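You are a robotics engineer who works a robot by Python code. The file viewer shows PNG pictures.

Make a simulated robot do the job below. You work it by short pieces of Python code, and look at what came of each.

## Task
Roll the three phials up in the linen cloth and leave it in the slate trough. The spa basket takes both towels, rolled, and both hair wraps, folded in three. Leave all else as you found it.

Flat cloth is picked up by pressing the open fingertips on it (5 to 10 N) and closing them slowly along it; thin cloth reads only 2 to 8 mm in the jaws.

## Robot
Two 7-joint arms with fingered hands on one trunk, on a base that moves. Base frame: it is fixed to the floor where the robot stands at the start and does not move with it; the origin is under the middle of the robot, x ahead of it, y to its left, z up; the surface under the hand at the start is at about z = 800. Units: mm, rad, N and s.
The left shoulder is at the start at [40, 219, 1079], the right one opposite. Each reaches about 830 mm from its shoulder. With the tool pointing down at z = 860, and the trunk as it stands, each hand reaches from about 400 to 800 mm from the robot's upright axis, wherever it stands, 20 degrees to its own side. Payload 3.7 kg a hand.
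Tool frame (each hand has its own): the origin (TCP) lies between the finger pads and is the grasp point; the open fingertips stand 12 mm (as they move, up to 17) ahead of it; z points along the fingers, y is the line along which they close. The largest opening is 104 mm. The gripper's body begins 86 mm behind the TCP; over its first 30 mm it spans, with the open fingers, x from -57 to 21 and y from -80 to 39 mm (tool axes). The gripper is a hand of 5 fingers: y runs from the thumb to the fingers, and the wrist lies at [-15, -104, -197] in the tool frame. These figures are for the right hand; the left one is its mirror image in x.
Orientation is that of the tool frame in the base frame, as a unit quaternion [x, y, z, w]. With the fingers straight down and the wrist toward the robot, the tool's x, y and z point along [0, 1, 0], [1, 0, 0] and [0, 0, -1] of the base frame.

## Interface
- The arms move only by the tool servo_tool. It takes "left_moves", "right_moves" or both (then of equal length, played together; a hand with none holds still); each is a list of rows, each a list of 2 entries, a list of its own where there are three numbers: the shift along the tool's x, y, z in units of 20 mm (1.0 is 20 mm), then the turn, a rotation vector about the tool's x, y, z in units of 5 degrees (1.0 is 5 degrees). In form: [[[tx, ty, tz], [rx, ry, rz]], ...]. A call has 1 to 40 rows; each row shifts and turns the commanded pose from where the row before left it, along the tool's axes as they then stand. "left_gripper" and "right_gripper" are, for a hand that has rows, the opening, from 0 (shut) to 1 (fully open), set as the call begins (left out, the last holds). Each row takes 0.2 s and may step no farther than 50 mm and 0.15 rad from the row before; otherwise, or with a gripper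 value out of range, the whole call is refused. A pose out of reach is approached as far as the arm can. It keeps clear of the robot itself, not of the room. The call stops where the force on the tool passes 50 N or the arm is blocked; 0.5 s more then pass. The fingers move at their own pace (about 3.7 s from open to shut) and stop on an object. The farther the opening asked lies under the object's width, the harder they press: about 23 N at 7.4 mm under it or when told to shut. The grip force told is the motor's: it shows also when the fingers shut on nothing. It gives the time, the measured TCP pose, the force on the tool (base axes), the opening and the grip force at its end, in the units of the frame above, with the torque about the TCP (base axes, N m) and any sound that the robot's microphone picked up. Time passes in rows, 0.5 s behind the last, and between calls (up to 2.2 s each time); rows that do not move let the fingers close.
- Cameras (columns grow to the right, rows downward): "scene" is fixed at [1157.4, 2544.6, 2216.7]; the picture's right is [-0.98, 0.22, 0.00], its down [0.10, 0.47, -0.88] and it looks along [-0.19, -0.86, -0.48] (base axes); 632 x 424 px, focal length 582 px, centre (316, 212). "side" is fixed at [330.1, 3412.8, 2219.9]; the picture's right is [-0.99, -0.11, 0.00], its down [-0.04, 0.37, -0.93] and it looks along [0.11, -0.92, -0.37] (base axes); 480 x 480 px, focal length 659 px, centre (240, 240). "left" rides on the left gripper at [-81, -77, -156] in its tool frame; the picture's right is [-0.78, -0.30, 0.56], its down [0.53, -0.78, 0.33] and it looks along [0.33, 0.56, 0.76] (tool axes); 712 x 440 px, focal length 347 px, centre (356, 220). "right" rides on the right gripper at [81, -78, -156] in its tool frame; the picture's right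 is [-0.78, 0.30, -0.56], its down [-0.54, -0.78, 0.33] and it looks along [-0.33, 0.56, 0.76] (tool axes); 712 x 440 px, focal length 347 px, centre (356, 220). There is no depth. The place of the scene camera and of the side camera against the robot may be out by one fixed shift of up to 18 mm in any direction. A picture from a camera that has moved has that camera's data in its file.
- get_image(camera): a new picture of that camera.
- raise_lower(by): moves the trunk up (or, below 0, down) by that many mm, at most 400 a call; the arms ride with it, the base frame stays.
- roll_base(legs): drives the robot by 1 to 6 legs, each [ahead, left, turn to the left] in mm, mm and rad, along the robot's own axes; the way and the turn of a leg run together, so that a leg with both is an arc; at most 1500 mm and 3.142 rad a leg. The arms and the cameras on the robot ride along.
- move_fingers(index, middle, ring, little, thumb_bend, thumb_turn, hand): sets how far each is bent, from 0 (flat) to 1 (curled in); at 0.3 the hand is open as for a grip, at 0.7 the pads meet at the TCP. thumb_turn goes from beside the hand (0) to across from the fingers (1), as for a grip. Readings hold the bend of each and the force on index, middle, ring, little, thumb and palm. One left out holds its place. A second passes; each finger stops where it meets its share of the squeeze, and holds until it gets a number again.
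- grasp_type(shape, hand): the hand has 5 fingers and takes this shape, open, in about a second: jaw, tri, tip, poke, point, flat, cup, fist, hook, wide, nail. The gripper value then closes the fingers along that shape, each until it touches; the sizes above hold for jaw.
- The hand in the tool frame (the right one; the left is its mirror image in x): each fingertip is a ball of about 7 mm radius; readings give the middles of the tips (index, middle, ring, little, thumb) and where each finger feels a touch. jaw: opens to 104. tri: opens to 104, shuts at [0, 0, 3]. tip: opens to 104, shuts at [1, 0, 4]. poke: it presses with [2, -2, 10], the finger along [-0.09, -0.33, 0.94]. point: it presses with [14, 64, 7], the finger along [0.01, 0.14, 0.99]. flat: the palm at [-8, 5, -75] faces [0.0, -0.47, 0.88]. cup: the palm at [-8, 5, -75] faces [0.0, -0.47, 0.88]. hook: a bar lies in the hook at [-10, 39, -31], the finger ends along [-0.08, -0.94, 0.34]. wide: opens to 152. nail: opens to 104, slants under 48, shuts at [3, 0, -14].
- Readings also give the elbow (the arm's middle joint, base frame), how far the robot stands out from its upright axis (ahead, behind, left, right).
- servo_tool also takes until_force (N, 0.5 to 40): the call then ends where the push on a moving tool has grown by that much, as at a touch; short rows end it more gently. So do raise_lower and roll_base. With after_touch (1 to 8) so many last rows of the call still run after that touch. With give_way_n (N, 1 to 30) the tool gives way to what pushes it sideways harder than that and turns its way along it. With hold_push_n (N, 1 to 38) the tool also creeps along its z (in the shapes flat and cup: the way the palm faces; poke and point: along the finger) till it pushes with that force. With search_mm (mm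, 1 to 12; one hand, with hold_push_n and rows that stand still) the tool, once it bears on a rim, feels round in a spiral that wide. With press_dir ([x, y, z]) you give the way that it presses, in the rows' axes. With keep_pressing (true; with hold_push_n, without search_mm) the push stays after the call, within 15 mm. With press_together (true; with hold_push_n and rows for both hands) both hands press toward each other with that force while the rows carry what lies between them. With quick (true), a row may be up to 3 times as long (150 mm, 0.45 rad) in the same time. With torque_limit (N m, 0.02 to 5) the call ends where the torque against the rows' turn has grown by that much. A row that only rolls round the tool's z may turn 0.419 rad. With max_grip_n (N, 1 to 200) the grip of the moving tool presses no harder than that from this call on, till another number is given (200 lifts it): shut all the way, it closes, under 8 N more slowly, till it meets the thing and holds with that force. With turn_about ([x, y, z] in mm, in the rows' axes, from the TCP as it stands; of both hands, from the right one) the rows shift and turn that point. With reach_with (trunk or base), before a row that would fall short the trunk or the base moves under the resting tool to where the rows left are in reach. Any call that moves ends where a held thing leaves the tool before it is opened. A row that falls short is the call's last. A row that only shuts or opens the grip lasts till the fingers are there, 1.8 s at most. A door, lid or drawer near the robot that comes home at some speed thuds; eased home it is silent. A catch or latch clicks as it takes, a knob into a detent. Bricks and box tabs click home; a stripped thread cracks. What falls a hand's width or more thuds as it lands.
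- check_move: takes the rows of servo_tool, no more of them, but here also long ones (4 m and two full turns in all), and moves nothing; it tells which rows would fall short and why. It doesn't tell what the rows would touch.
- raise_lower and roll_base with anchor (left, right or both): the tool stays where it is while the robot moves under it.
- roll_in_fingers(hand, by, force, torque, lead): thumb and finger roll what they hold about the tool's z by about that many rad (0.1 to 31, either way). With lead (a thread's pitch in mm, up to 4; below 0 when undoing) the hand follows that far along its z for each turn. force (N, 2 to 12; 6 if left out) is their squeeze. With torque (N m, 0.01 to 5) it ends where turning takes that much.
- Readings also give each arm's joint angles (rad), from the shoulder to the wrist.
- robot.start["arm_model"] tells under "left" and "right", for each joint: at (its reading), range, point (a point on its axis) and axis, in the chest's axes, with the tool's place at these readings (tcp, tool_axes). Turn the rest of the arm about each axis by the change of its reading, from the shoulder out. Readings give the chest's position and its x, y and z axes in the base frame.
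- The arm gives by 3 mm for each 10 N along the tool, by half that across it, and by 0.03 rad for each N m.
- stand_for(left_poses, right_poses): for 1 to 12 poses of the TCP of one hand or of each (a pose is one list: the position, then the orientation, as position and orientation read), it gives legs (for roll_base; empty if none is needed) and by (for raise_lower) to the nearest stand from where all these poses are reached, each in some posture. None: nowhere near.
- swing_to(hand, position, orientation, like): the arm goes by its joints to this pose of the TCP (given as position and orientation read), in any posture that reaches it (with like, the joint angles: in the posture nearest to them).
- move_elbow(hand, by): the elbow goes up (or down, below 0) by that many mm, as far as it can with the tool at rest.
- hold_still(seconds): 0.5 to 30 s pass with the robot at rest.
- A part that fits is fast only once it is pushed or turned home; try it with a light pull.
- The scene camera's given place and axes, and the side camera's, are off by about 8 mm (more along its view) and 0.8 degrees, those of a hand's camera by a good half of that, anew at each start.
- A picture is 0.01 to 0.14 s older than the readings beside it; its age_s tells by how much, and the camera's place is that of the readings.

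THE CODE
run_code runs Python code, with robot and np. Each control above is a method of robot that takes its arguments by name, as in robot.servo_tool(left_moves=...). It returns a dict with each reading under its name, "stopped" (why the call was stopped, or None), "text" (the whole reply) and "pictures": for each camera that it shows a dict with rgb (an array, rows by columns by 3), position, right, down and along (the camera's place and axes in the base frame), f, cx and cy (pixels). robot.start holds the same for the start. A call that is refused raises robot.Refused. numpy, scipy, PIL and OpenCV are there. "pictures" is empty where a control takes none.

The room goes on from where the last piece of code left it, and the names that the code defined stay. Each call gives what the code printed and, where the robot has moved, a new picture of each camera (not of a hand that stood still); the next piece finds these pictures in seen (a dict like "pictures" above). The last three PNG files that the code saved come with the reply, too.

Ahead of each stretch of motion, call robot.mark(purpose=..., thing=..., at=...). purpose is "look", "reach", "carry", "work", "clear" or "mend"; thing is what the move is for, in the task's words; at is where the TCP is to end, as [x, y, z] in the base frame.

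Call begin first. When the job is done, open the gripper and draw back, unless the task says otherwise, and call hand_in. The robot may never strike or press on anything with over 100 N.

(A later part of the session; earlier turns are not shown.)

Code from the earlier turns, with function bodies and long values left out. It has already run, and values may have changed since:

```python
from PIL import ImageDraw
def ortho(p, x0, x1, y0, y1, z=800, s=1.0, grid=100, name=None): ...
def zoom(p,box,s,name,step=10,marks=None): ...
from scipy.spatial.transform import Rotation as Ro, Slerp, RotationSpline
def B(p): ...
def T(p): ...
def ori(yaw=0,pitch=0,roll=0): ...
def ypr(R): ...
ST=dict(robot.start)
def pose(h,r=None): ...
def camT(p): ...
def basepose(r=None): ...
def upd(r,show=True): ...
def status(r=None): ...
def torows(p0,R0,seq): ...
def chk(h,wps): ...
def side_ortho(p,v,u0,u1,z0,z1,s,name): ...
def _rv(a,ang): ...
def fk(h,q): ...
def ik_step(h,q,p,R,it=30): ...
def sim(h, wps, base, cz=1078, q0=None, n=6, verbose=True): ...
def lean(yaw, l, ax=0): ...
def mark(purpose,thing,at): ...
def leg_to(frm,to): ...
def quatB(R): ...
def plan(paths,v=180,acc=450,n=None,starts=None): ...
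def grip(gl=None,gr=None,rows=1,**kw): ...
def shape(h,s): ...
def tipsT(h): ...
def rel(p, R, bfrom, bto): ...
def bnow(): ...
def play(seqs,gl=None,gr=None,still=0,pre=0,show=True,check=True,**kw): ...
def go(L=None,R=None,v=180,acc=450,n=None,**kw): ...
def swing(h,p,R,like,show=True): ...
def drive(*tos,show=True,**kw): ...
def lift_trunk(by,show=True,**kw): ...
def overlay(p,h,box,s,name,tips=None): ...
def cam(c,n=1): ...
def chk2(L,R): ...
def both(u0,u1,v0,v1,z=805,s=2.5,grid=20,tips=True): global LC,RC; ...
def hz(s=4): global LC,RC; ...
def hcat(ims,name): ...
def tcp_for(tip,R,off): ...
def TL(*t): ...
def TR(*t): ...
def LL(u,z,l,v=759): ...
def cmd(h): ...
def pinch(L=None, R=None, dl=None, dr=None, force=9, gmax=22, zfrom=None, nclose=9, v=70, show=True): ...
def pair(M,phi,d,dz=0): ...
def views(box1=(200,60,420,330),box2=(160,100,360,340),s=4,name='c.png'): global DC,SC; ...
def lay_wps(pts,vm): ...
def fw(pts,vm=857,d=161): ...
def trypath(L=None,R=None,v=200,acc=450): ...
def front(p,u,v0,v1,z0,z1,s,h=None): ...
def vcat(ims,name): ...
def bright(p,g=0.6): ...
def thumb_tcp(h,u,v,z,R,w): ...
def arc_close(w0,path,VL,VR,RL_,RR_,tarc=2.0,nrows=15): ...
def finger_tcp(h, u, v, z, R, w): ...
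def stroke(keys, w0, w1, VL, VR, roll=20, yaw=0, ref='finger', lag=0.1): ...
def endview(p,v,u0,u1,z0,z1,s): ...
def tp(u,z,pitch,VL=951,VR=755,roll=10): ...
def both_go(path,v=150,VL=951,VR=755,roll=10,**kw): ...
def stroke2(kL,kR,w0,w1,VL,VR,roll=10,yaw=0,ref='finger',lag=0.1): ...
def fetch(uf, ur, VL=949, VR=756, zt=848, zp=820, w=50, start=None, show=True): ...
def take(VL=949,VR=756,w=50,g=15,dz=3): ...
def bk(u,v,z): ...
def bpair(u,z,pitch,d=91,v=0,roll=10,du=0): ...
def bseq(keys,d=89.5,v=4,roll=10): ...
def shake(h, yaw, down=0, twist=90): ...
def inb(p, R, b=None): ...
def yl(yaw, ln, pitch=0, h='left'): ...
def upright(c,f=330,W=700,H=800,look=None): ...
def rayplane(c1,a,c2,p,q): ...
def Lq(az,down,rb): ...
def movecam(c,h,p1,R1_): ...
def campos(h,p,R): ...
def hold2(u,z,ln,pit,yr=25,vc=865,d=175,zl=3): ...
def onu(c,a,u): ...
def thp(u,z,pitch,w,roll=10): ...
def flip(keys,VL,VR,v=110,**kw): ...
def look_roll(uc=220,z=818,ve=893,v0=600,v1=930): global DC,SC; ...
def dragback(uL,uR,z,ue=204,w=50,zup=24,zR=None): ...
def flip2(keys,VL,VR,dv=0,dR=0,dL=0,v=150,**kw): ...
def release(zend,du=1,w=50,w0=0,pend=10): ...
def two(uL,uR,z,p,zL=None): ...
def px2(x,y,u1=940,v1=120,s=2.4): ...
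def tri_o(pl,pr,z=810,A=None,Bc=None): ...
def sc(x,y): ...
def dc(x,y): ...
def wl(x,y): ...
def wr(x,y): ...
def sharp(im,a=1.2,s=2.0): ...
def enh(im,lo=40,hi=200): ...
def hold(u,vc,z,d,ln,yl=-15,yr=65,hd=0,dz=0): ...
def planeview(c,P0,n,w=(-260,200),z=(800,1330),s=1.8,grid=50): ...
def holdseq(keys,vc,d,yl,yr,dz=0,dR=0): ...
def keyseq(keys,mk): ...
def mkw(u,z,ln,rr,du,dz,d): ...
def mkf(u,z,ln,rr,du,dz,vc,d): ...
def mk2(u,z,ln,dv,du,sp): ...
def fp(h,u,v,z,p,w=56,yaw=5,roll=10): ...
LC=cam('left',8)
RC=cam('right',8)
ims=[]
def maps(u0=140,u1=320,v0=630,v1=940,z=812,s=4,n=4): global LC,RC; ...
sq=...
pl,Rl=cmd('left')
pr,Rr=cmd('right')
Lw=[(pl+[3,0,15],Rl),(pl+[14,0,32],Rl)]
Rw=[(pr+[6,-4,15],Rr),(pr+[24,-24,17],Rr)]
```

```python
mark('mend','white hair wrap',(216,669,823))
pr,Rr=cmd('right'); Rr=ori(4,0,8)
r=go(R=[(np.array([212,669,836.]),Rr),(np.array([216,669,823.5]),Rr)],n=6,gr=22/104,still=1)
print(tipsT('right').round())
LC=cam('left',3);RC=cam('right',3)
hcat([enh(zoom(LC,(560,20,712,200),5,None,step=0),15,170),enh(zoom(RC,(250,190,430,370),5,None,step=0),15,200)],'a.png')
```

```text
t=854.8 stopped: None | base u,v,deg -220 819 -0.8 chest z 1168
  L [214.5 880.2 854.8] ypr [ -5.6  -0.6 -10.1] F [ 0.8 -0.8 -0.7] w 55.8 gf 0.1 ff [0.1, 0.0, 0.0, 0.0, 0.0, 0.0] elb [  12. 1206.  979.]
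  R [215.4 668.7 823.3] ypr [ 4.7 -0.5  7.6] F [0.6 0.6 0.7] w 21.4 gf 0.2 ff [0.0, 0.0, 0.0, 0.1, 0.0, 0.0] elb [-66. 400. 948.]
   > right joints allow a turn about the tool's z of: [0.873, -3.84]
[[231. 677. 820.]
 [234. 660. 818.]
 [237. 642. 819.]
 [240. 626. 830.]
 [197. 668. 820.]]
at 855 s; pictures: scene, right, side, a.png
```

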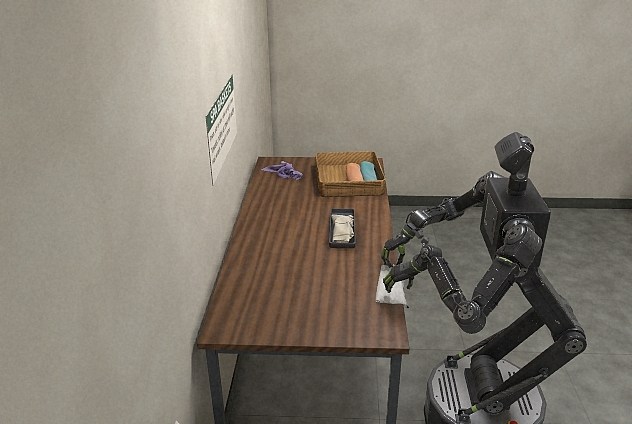

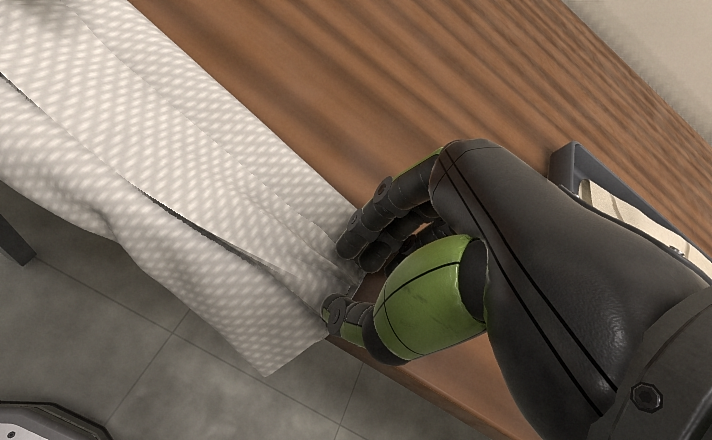

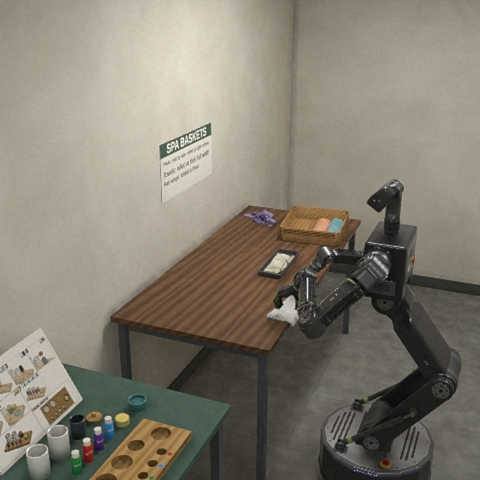

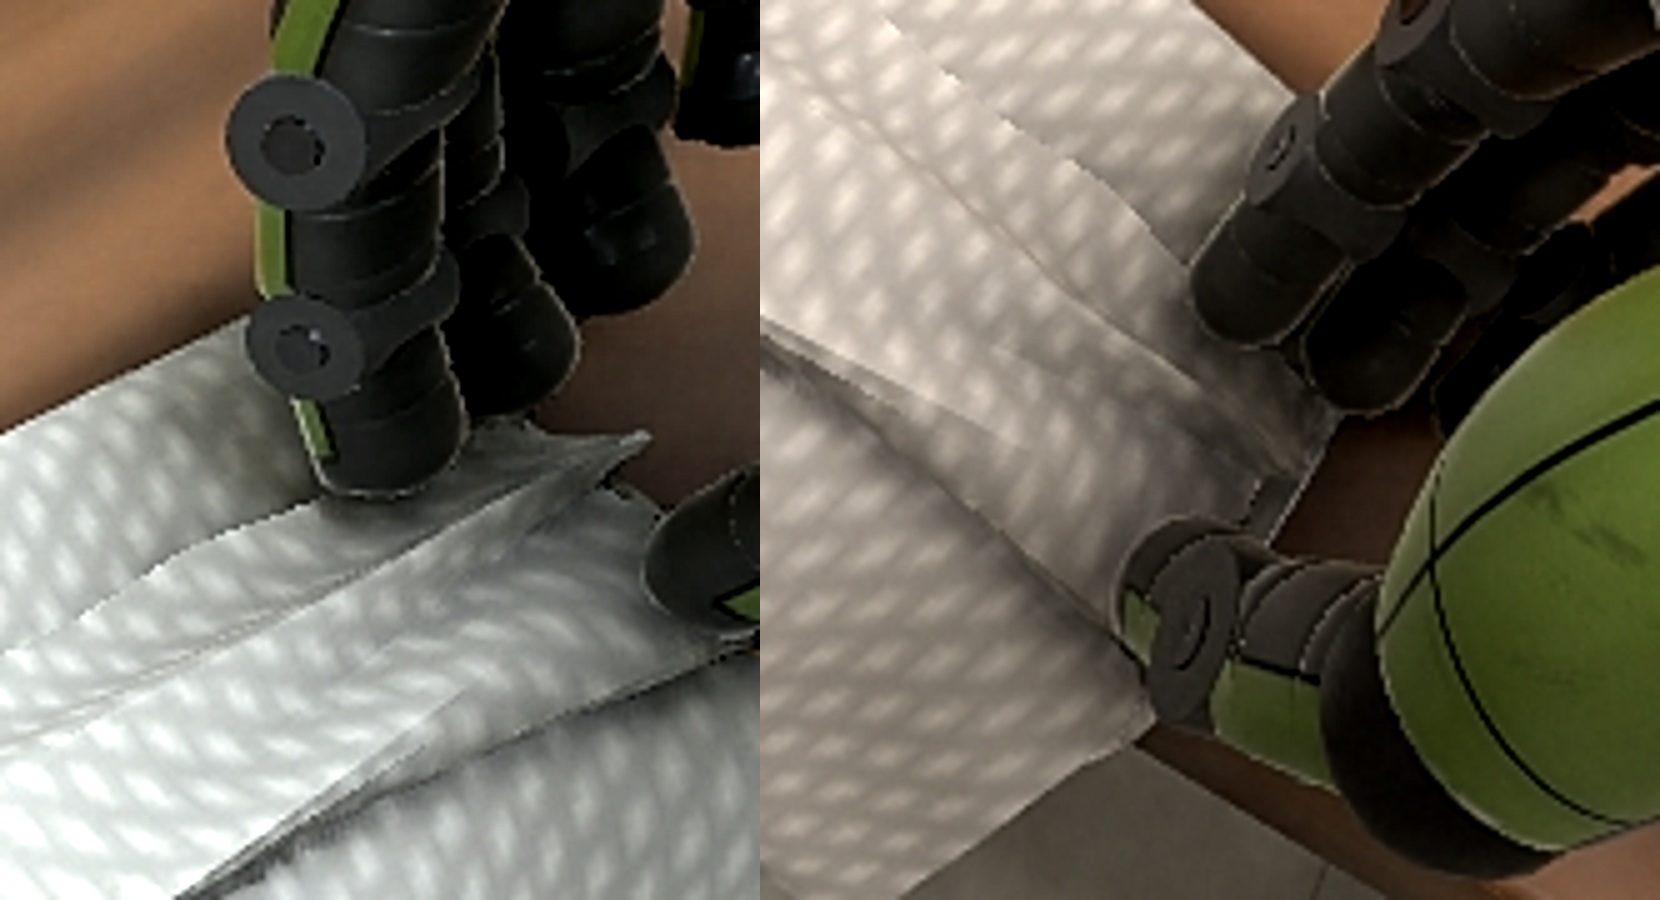

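```python
pr,Rr=cmd('right')
r=play({'right':[(pr+[0,0,-1.5],Rr),(pr+[0,0,-2.5],Rr)]},gr=0,still=5,max_grip_n=22)
print(ST['right_fingertips'])
if ST['right_grip_force']>8:
    r=go(R=[(pr+[-4,1,12],Rr),(pr+[-16,2,24],Rr)],v=50,acc=200,still=1); print(ST['right_fingertips'])
LC=cam('left',3);RC=cam('right',3)
enh(zoom(LC,(300,0,712,330),3,None,step=0),15,200).save('a.png'); enh(zoom(RC,(0,0,430,400),2.6,None,step=0),15,220).save('b.png')
```

```text
t=856.7 stopped: None | base u,v,deg -220 819 -0.8 chest z 1168
  L [214.6 880.1 854.7] ypr [ -5.6  -0.6 -10.1] F [ 0.8 -0.7 -0.8] w 55.8 gf 0.1 ff [0.0, 0.1, 0.0, 0.1, 0.0, 0.0] elb [  12. 1206.  979.]
  R [215.6 668.5 821.1] ypr [ 4.6 -0.4  7.5] F [0.6 0.3 0.9] w 0.0 gf 22.0 ff [0.0, 0.0, 0.0, 0.0, 0.0, 0.0] elb [-66. 401. 947.]
   > right joints allow a turn about the tool's z of: [0.873, -3.84]
[[6.1, -1.9, 2.9], [-11.3, 1.4, 4.9], [-28.4, -1.5, 0.5], [-43.3, 1.3, -12.1], [-3.2, -0.2, 0.6]]
t=859.1 stopped: None | base u,v,deg -220 819 -0.8 chest z 1168
  L [214.6 880.2 854.7] ypr [ -5.6  -0.6 -10.1] F [ 0.8 -0.8 -0.7] w 55.8 gf 0.1 ff [0.0, 0.0, 0.0, 0.0, 0.0, 0.0] elb [  12. 1206.  979.]
  R [200.4 670.8 846.6] ypr [ 4.6 -0.5  7.6] F [0.6 0.8 0.7] w 0.0 gf 2.9 ff [0.0, 0.0, 0.0, 0.1, 0.1, 0.1] elb [-64. 397. 952.]
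   > right joints allow a turn about the tool's z of: [0.698, -4.014]
[[6.9, 2.2, 3.7], [-12.3, 5.6, 4.7], [-27.8, 3.8, -0.4], [-42.7, 5.7, -12.1], [-3.8, -0.7, 1.2]]
at 861 s; pictures: scene, right, side, a.png, b.png
```

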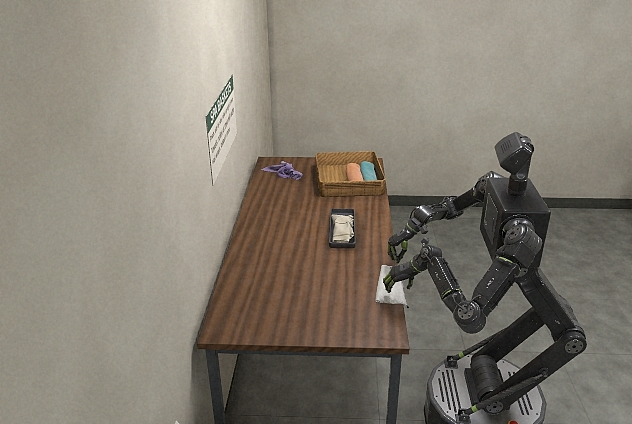

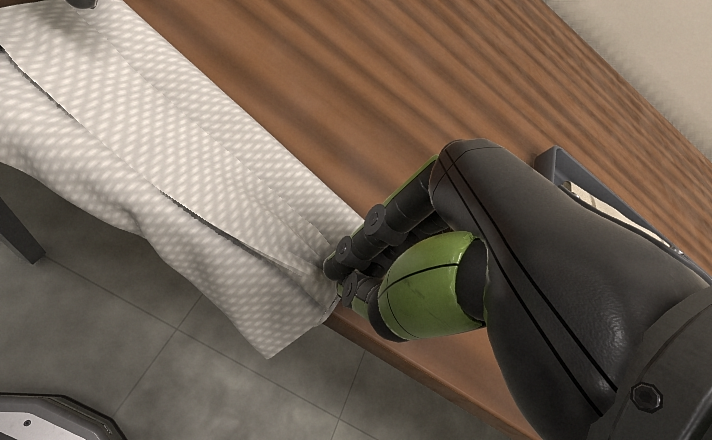

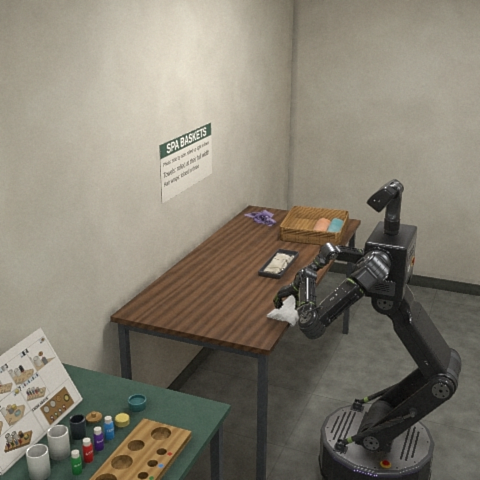

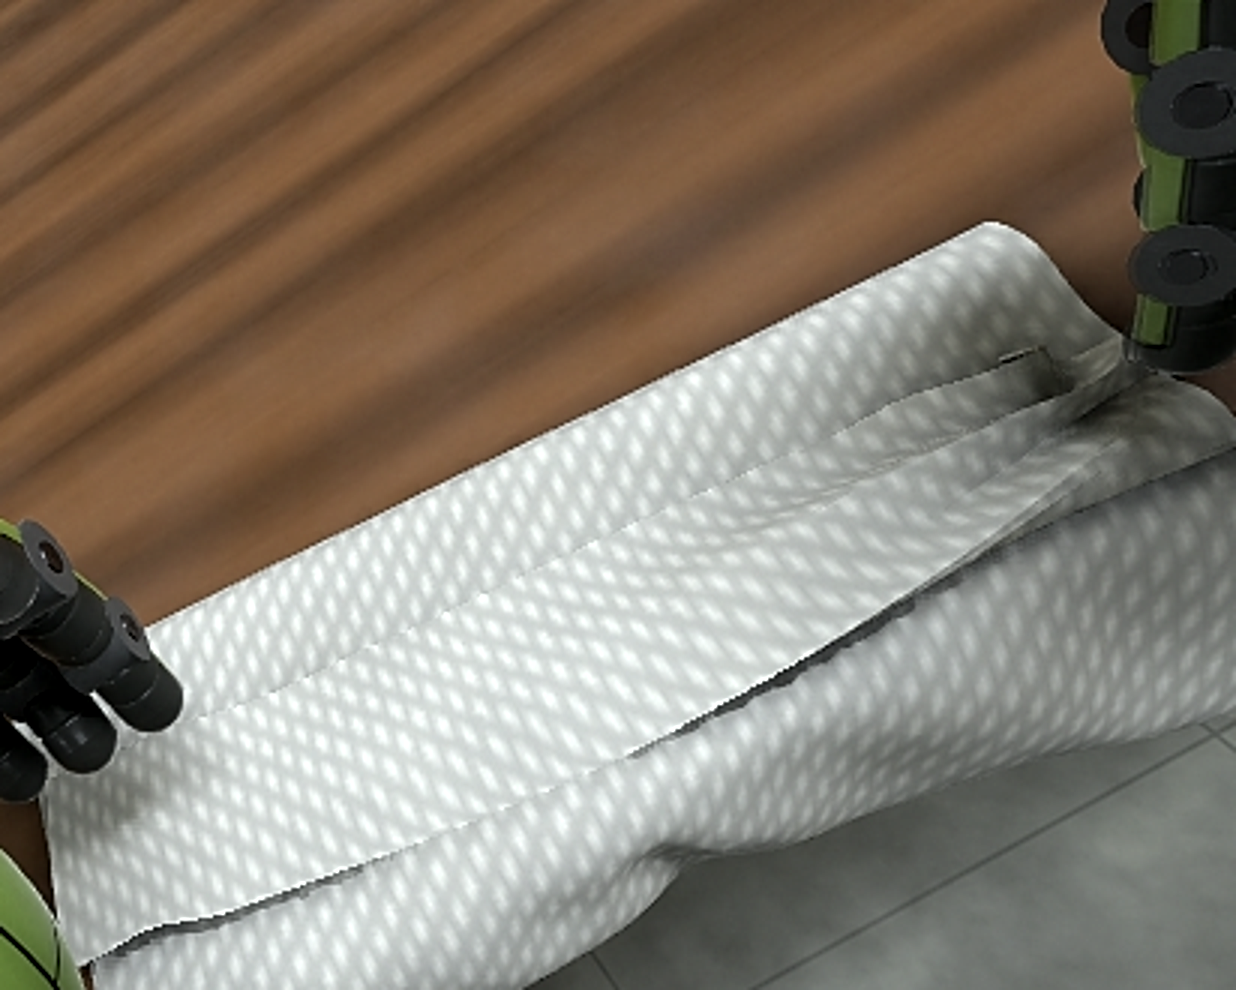

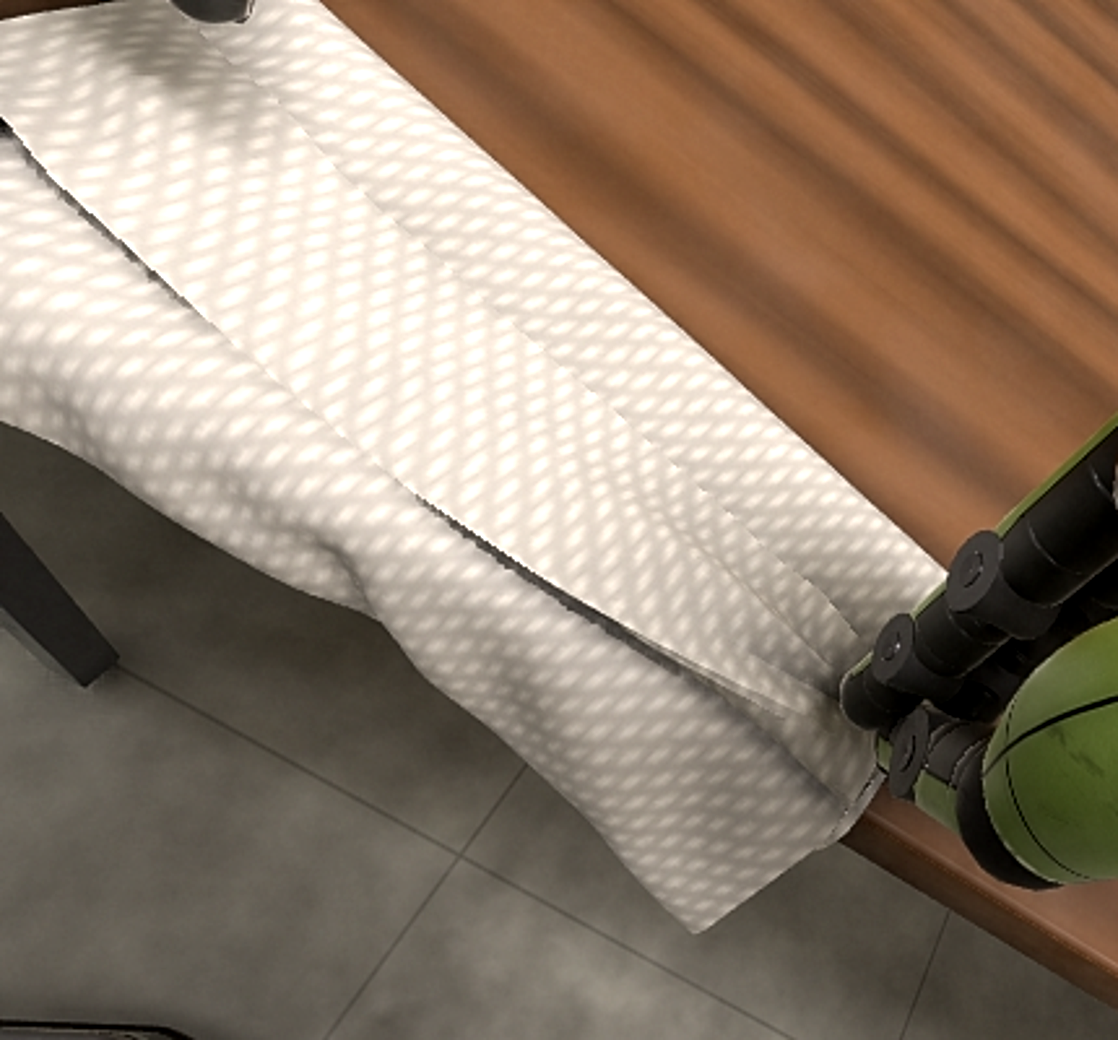

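```python
mark('mend','white hair wrap',(281,790,817))
RL1=ori(-19,0.3,-8); RR1=ori(1,0.3,8)
r=go(L=[(np.array([255,874,846.]),RL1),(np.array([264,873,826.]),RL1)],R=[(np.array([230,702,844.]),RR1),(np.array([238,708,824.]),RR1)],n=8,gl=12/104,gr=12/104,show=False)
r=go(L=[(np.array([264,873,819.]),RL1)],R=[(np.array([238,708,817.]),RR1)],v=40,show=False)
r=play({'left':[],'right':[]},still=6,hold_push_n=4)
for h in('left','right'): print(tipsT(h).round(1))
maps(160,340)
```

```text
t=865.1 stopped: None | base u,v,deg -220 819 -0.8 chest z 1168
  L [264.5 872.  813.9] ypr [-19.6   0.9  -8.1] F [0.8 0.  4.8] w 10.9 gf 0.0 ff [0.0, 0.0, 0.0, 0.1, 0.1, 0.1] elb [  24. 1199.  984.]
  R [238.3 707.6 814.1] ypr [ 1.8 -0.3  7.6] F [1.6 0.1 3.1] w 11.9 gf 5.3 ff [0.0, 0.0, 0.1, 0.0, 0.0, 0.0] elb [-40. 442. 930.]
   > left joints allow a turn about the tool's z of: [3.316, -2.443]
   > right joints allow a turn about the tool's z of: [0.873, -3.84]
[[273.7 861.  810.3]
 [280.3 876.4 808.8]
 [286.2 892.3 810.6]
 [292.8 908.5 820. ]
 [251.4 876.5 810.8]]
[[247.3 713.8 811.2]
 [250.6 698.  809.2]
 [248.  680.5 809.8]
 [251.1 664.2 819.6]
 [231.  708.6 812.8]]
at 866 s; pictures: scene, right, left, side, a.png, b.png
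```

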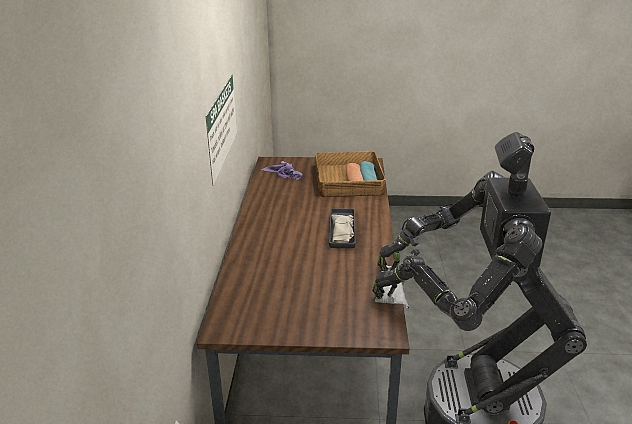

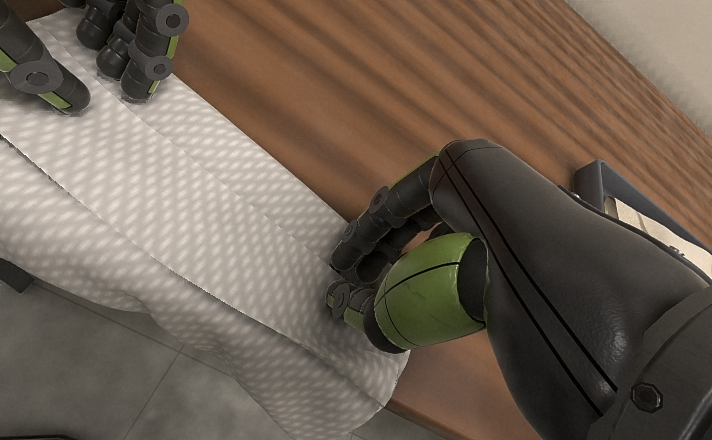

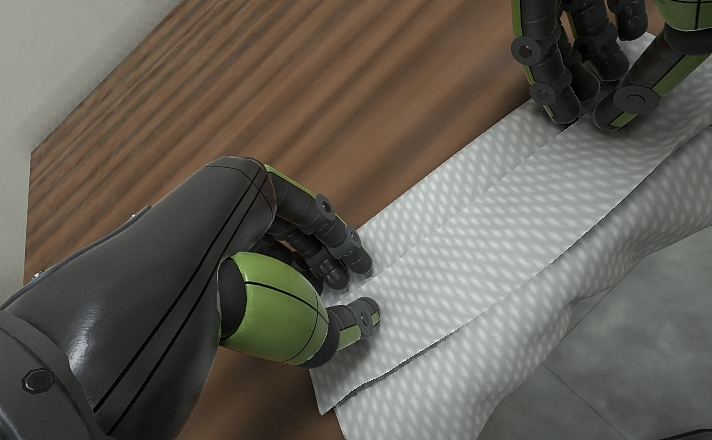

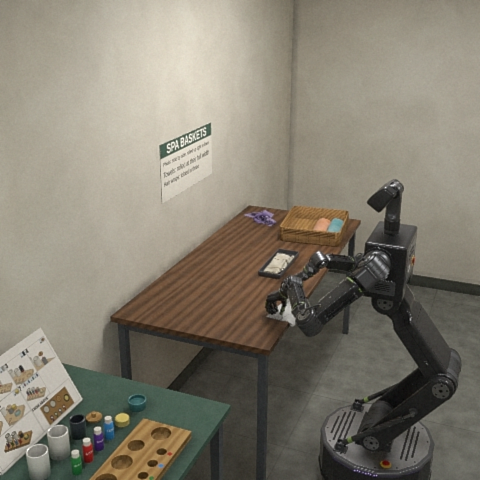

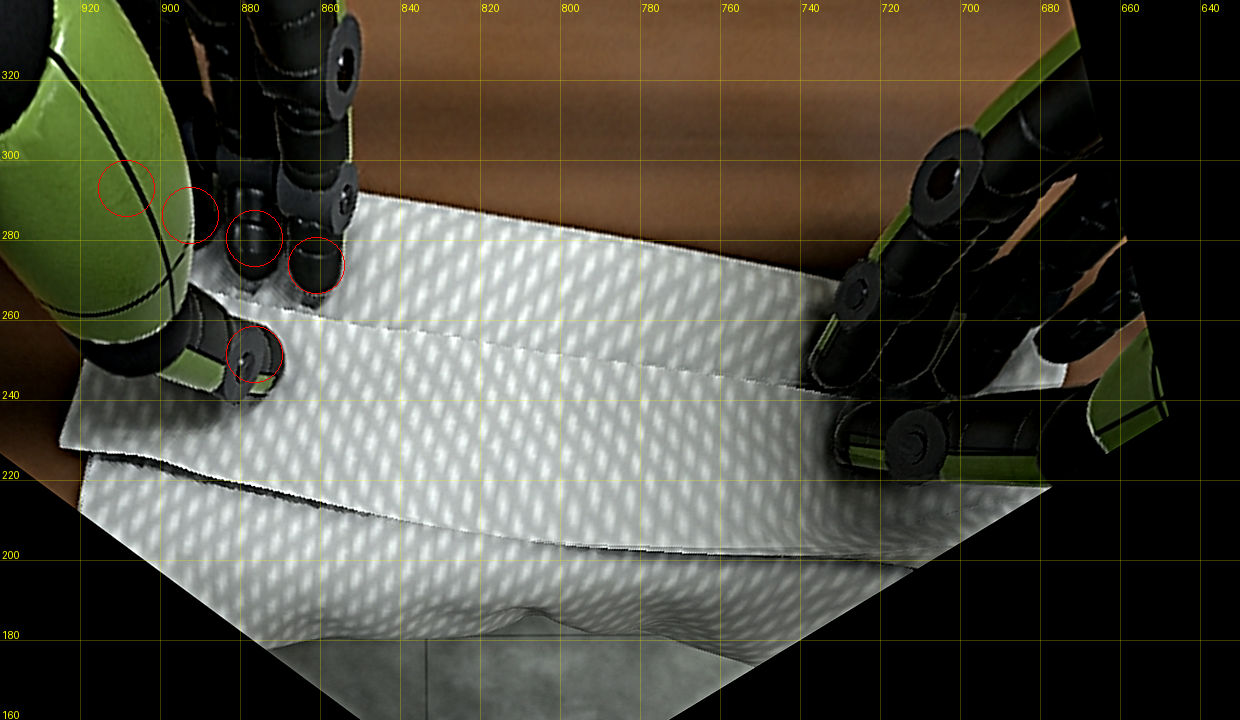

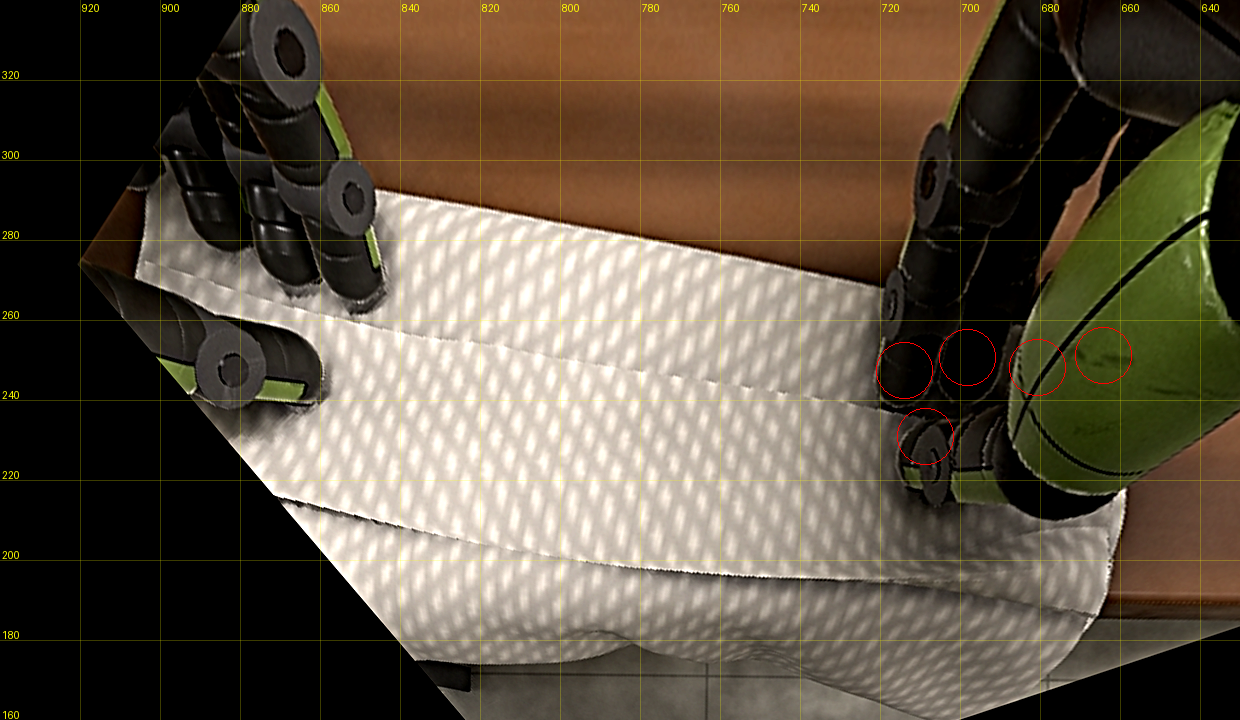

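```python
pl,Rl=cmd('left'); pr,Rr=cmd('right')
Rz=lambda a: Ro.from_euler('z',a,degrees=True).as_matrix()
ss=[.08,.25,.45,.65,.85,.96,1]
sq={'left':[(pl+np.array([22,0,0])*s,Rz(8*s)@Rl) for s in ss],'right':[(pr+np.array([47,-2,0])*s,Rz(8*s)@Rr) for s in ss]}
r=play(sq,still=1,hold_push_n=4)
for h in('left','right'): print(tipsT(h).round(1))
maps(160,340)
```

```text
t=868.1 stopped: None | base u,v,deg -220 819 -0.8 chest z 1168
  L [285.5 871.6 814.2] ypr [-11.7   1.1  -8.3] F [-0.7 -0.7  4.1] w 11.9 gf 0.0 ff [0.0, 0.1, 0.0, 0.0, 0.0, 0.0] elb [  30. 1181.  978.]
  R [284.8 707.1 813.9] ypr [ 9.5 -0.3  7.7] F [-0.6  0.3  3.5] w 7.9 gf 1.0 ff [0.0, 0.0, 0.1, 0.1, 0.0, 0.0] elb [-14. 447. 945.]
   > left joints allow a turn about the tool's z of: [3.316, -2.443]
   > right joints allow a turn about the tool's z of: [1.222, -3.316]
[[296.1 861.9 810.7]
 [300.1 879.1 808.9]
 [304.7 895.3 810.3]
 [308.5 911.6 820.2]
 [271.9 874.2 811. ]]
[[292.8 714.5 810. ]
 [295.7 698.1 809.4]
 [294.5 680.5 810.3]
 [299.6 666.1 820.5]
 [273.3 705.5 811. ]]
at 868 s; pictures: scene, right, left, side, a.png, b.png
```

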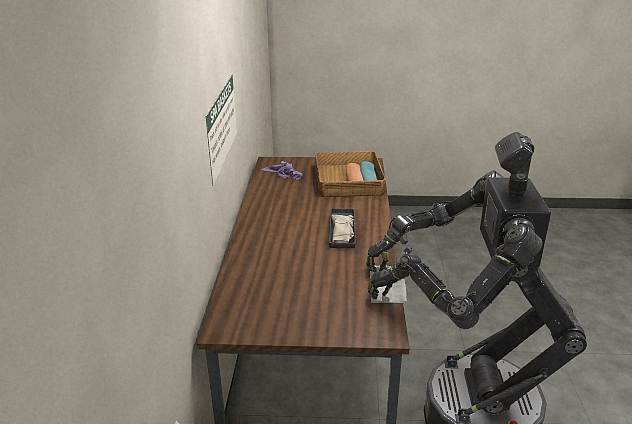

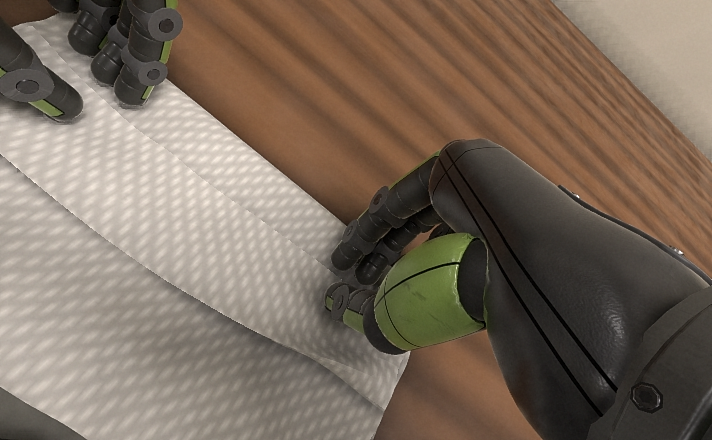

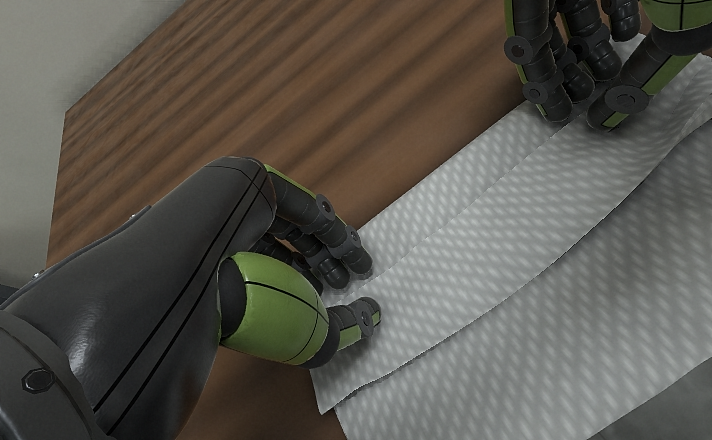

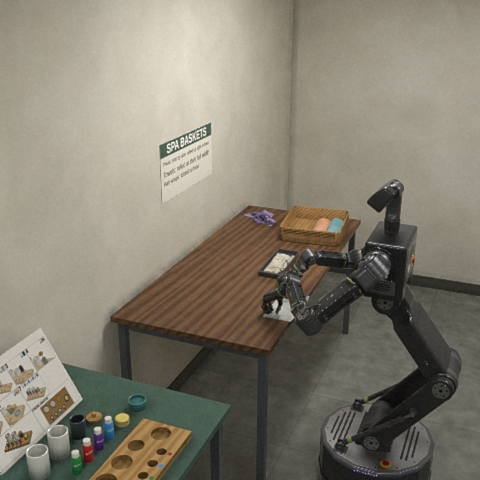

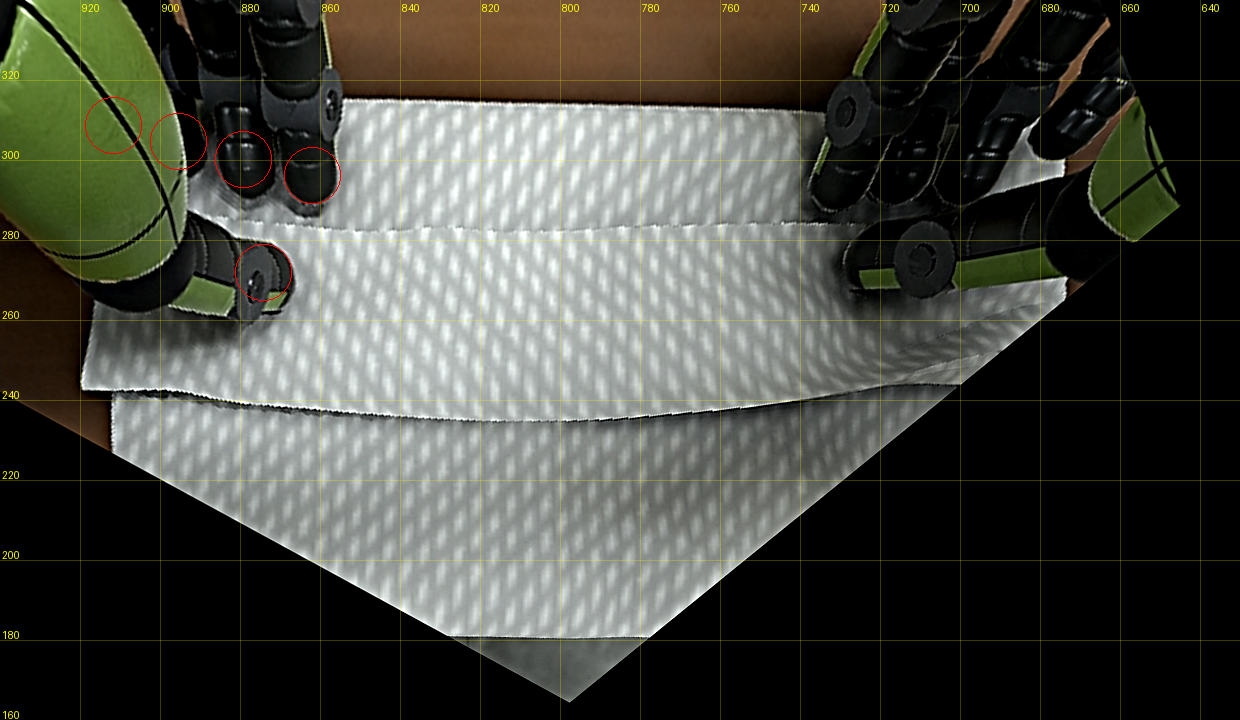

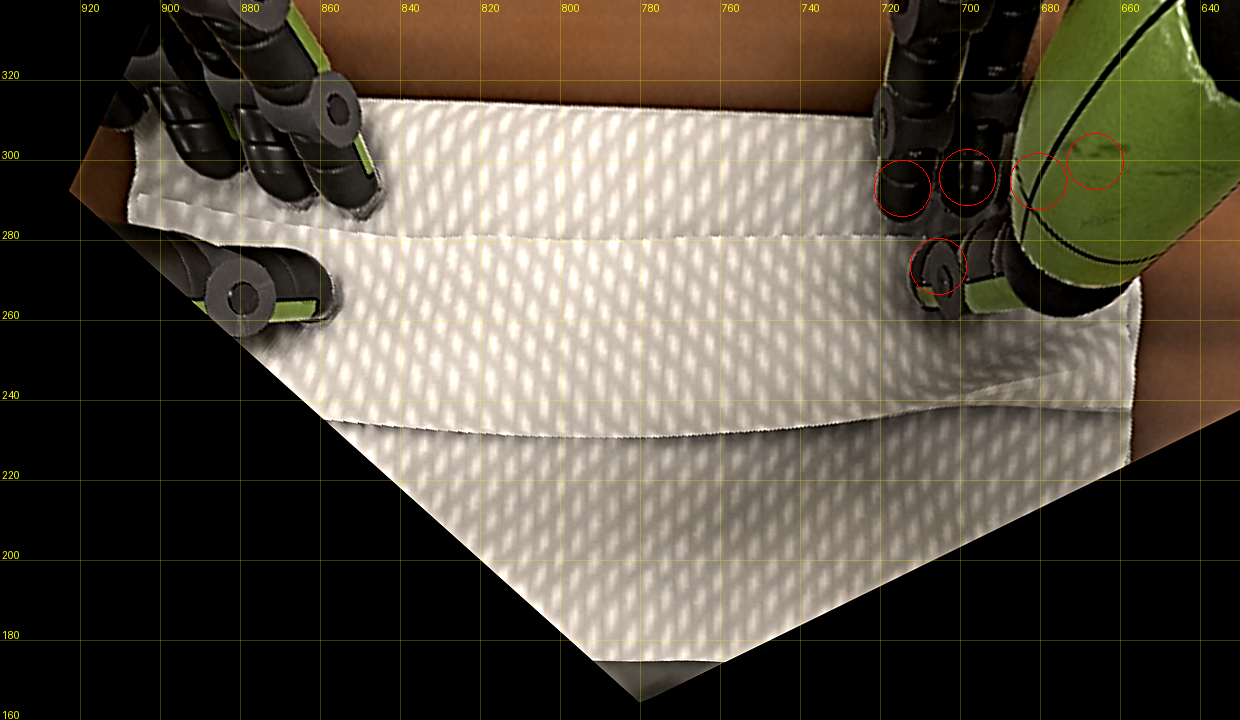

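```python
def wipe(w0,w1,dp={'left':0,'right':0},f=4):
    sq={}; n=int(np.ceil((w1-w0)/28/0.2))
    for h in('left','right'):
        p,R=cmd(h); y=R[:,1].copy(); y[2]=0; y/=np.linalg.norm(y)
        Q=Ro.from_rotvec(np.radians(dp[h])*np.cross(y,[0,0,1.])).as_matrix()@R
        sq[h]=[(p-y*min(w1-w0,28*(0.2*k+0.1))/2,Q) for k in range(1,n+1)]
    return play(sq,gl=w1/104,gr=w1/104,still=1,hold_push_n=f)
r=wipe(11,46,{'left':0,'right':1.3})
for h in('left','right'): print(tipsT(h).round(1))
maps(160,340)
```

```text
t=870.2 stopped: None | base u,v,deg -220 819 -0.8 chest z 1168
  L [270.2 874.3 811.7] ypr [-11.8   1.3  -8.2] F [ 2.8 -1.1  5.8] w 26.4 gf 1.1 ff [0.0, 0.1, 0.1, 0.0, 0.0, 0.0] elb [  21. 1190.  974.]
  R [268.  703.5 813.4] ypr [9.5 1.  7.6] F [1.4 0.6 2.9] w 33.0 gf 1.1 ff [0.1, 0.1, 0.0, 0.1, 0.0, 0.1] elb [-29. 436. 941.]
   > left joints allow a turn about the tool's z of: [3.491, -2.269]
   > right joints allow a turn about the tool's z of: [1.222, -3.491]
[[283.7 864.7 810.2]
 [295.8 880.2 808.1]
 [292.3 896.8 808.5]
 [296.8 914.1 817.8]
 [256.8 876.  810.8]]
[[286.9 713.3 811.6]
 [296.1 697.5 807.5]
 [292.2 679.8 810. ]
 [297.4 663.1 819.8]
 [250.3 700.7 811.6]]
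at 871 s; pictures: scene, right, left, side, a.png, b.png
```

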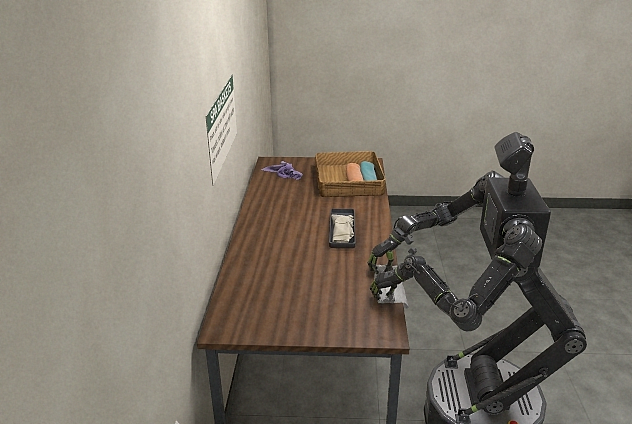

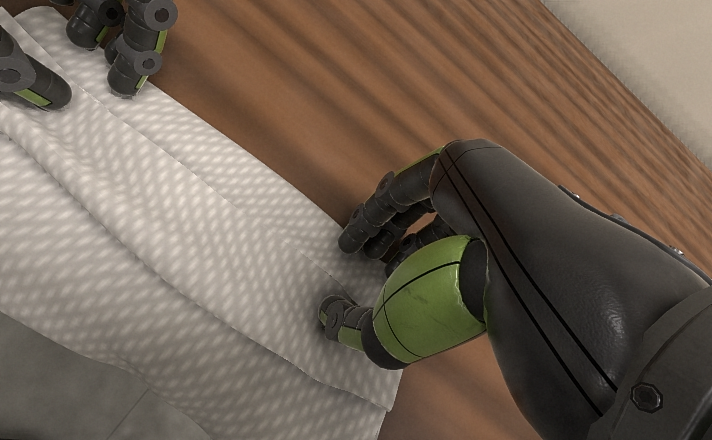

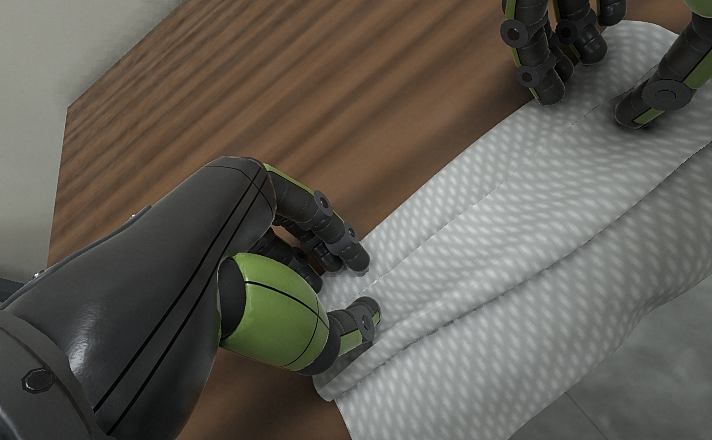

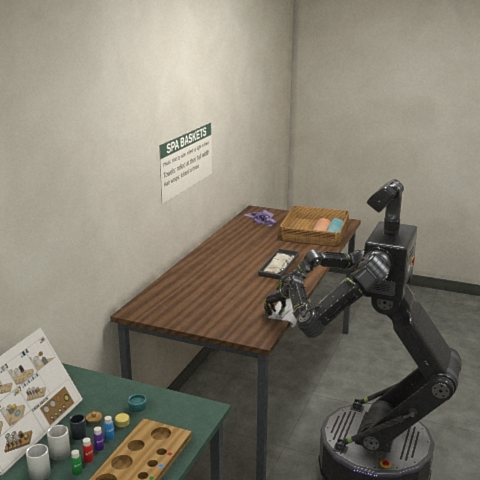

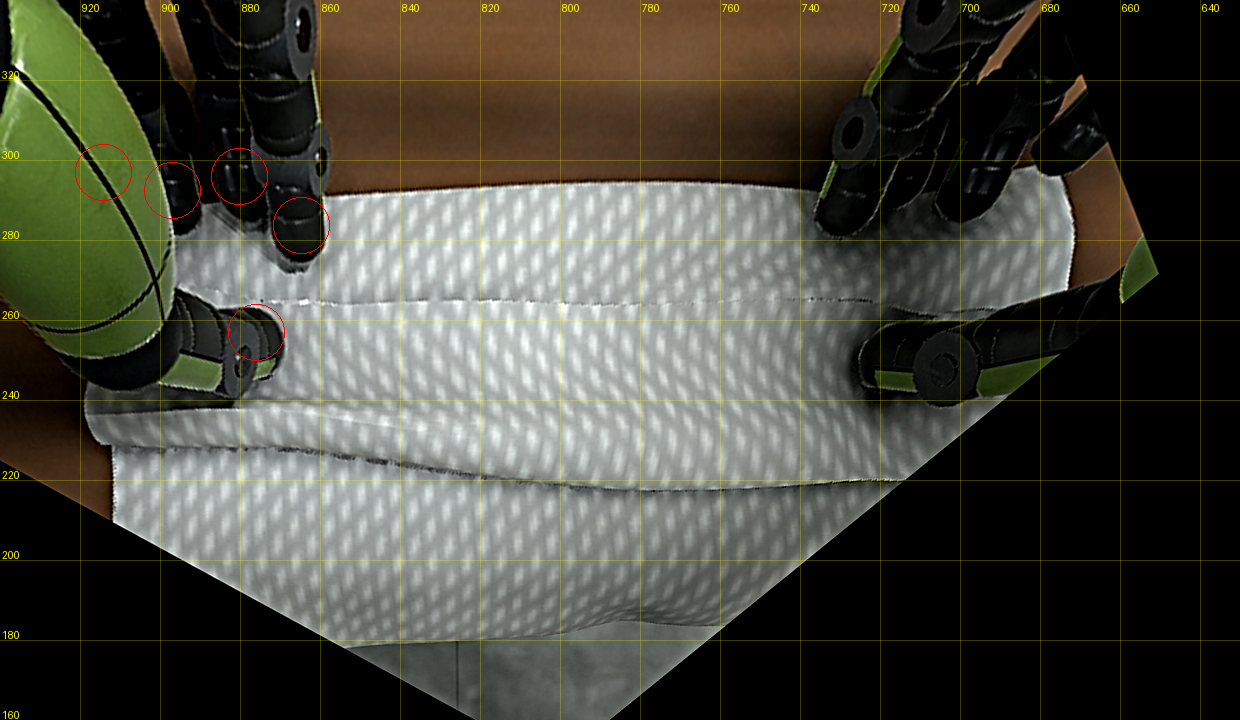

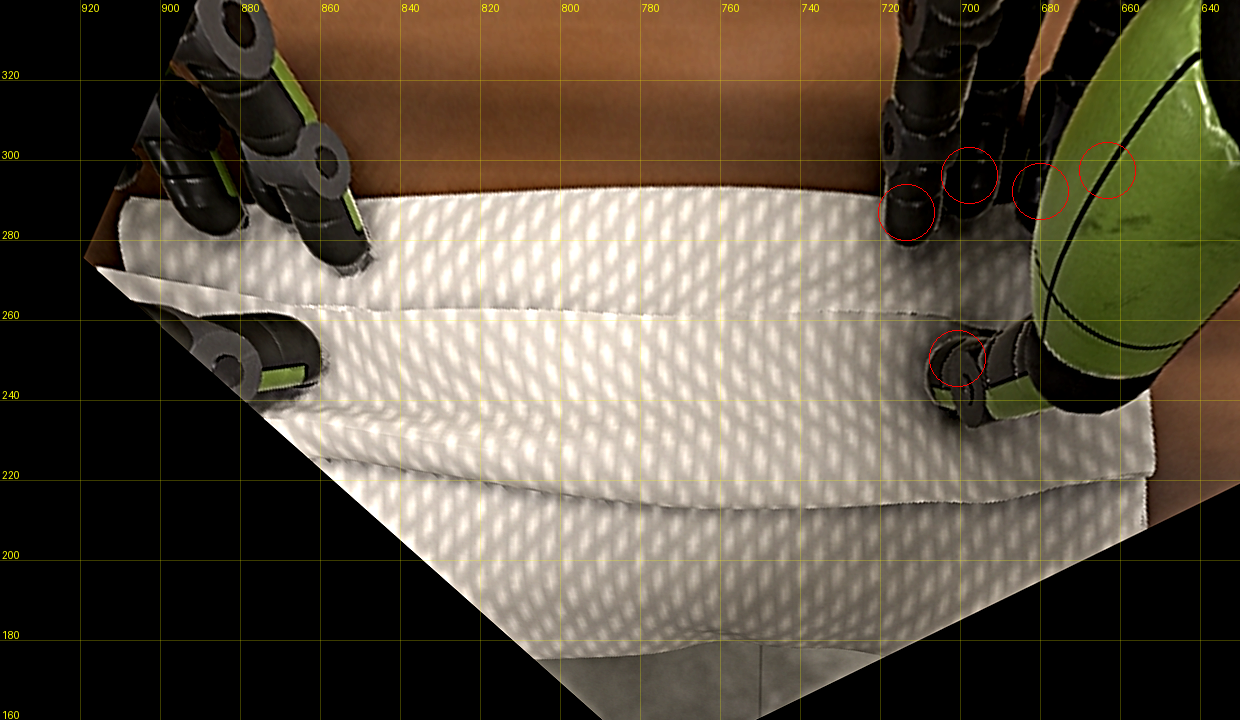

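```python
mark('mend','white hair wrap',(279,818,812))
RLk=ori(-72,34,0); RRk=ori(72,34,0)
pl,Rl=cmd('left'); pr,Rr=cmd('right')
Lw=[(pl+[0,0,30],ori(-15,2,-7)),(np.array([272,862,868.]),RLk)]
Rw=[(pr+[0,0,30],ori(13,2,7)),(np.array([252,722,868.]),RRk)]
def poke_tcp(h,tip,R): return np.array(tip,float)-R@np.array([2 if h=='right' else -2,-2,10.])
full_L=Lw+[(poke_tcp('left',(279,818,805),RLk),RLk),(poke_tcp('left',(320,818,805),RLk),RLk)]
full_R=Rw+[(poke_tcp('right',(295,765,805),RRk),RRk),(poke_tcp('right',(210,765,805),RRk),RRk)]
print(trypath(full_L,full_R))
sim('left',full_L,(-220,819,-0.8),1168);sim('right',full_R,(-220,819,-0.8),1168)
```

```text
N=16 every row is in reach
  err 0 0.00 q [ 0.82  0.59 -1.1   1.9   0.54 -1.22  0.94] margin 0.61 j4 elbow [  31. 1195.  990.] wrist [ 172.  941. 1030.]
  err 0 0.00 q [ 0.78  0.76 -1.07  1.63  2.07 -0.56 -1.15] margin 0.79 j5 elbow [   1. 1240. 1004.] wrist [ 225. 1054.  973.]
  err 0 0.00 q [ 0.67  0.58 -1.    1.46  1.96 -0.58 -1.22] margin 0.90 j5 elbow [   3. 1192.  960.] wrist [ 233. 1014.  920.]
  err 0 0.00 q [ 0.7   0.45 -0.88  1.26  1.93 -0.72 -1.29] margin 0.86 j2 elbow [  21. 1159.  954.] wrist [ 274. 1014.  920.]
  err 0 0.00 q [ 0.62  0.6  -0.81  1.93  0.55 -1.27  0.72] margin 0.58 j4 elbow [-18. 427. 957.] wrist [ 168.  640. 1033.]
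  err 0 0.00 q [ 0.56  0.78 -0.77  1.66  1.96 -0.76 -1.15] margin 0.85 j4 elbow [-49. 383. 976.] wrist [205. 530. 973.]
  err 0 0.00 q [ 0.59  0.53 -0.75  1.36  1.89 -0.83 -1.29] margin 0.93 j2 elbow [-17. 448. 942.] wrist [249. 569. 920.]
  err 0 0.00 q [ 0.37  0.68 -0.72  1.72  1.79 -0.7  -1.15] margin 0.79 j4 elbow [-80. 407. 935.] wrist [164. 569. 920.]
at 871 s; pictures: scene, side
```

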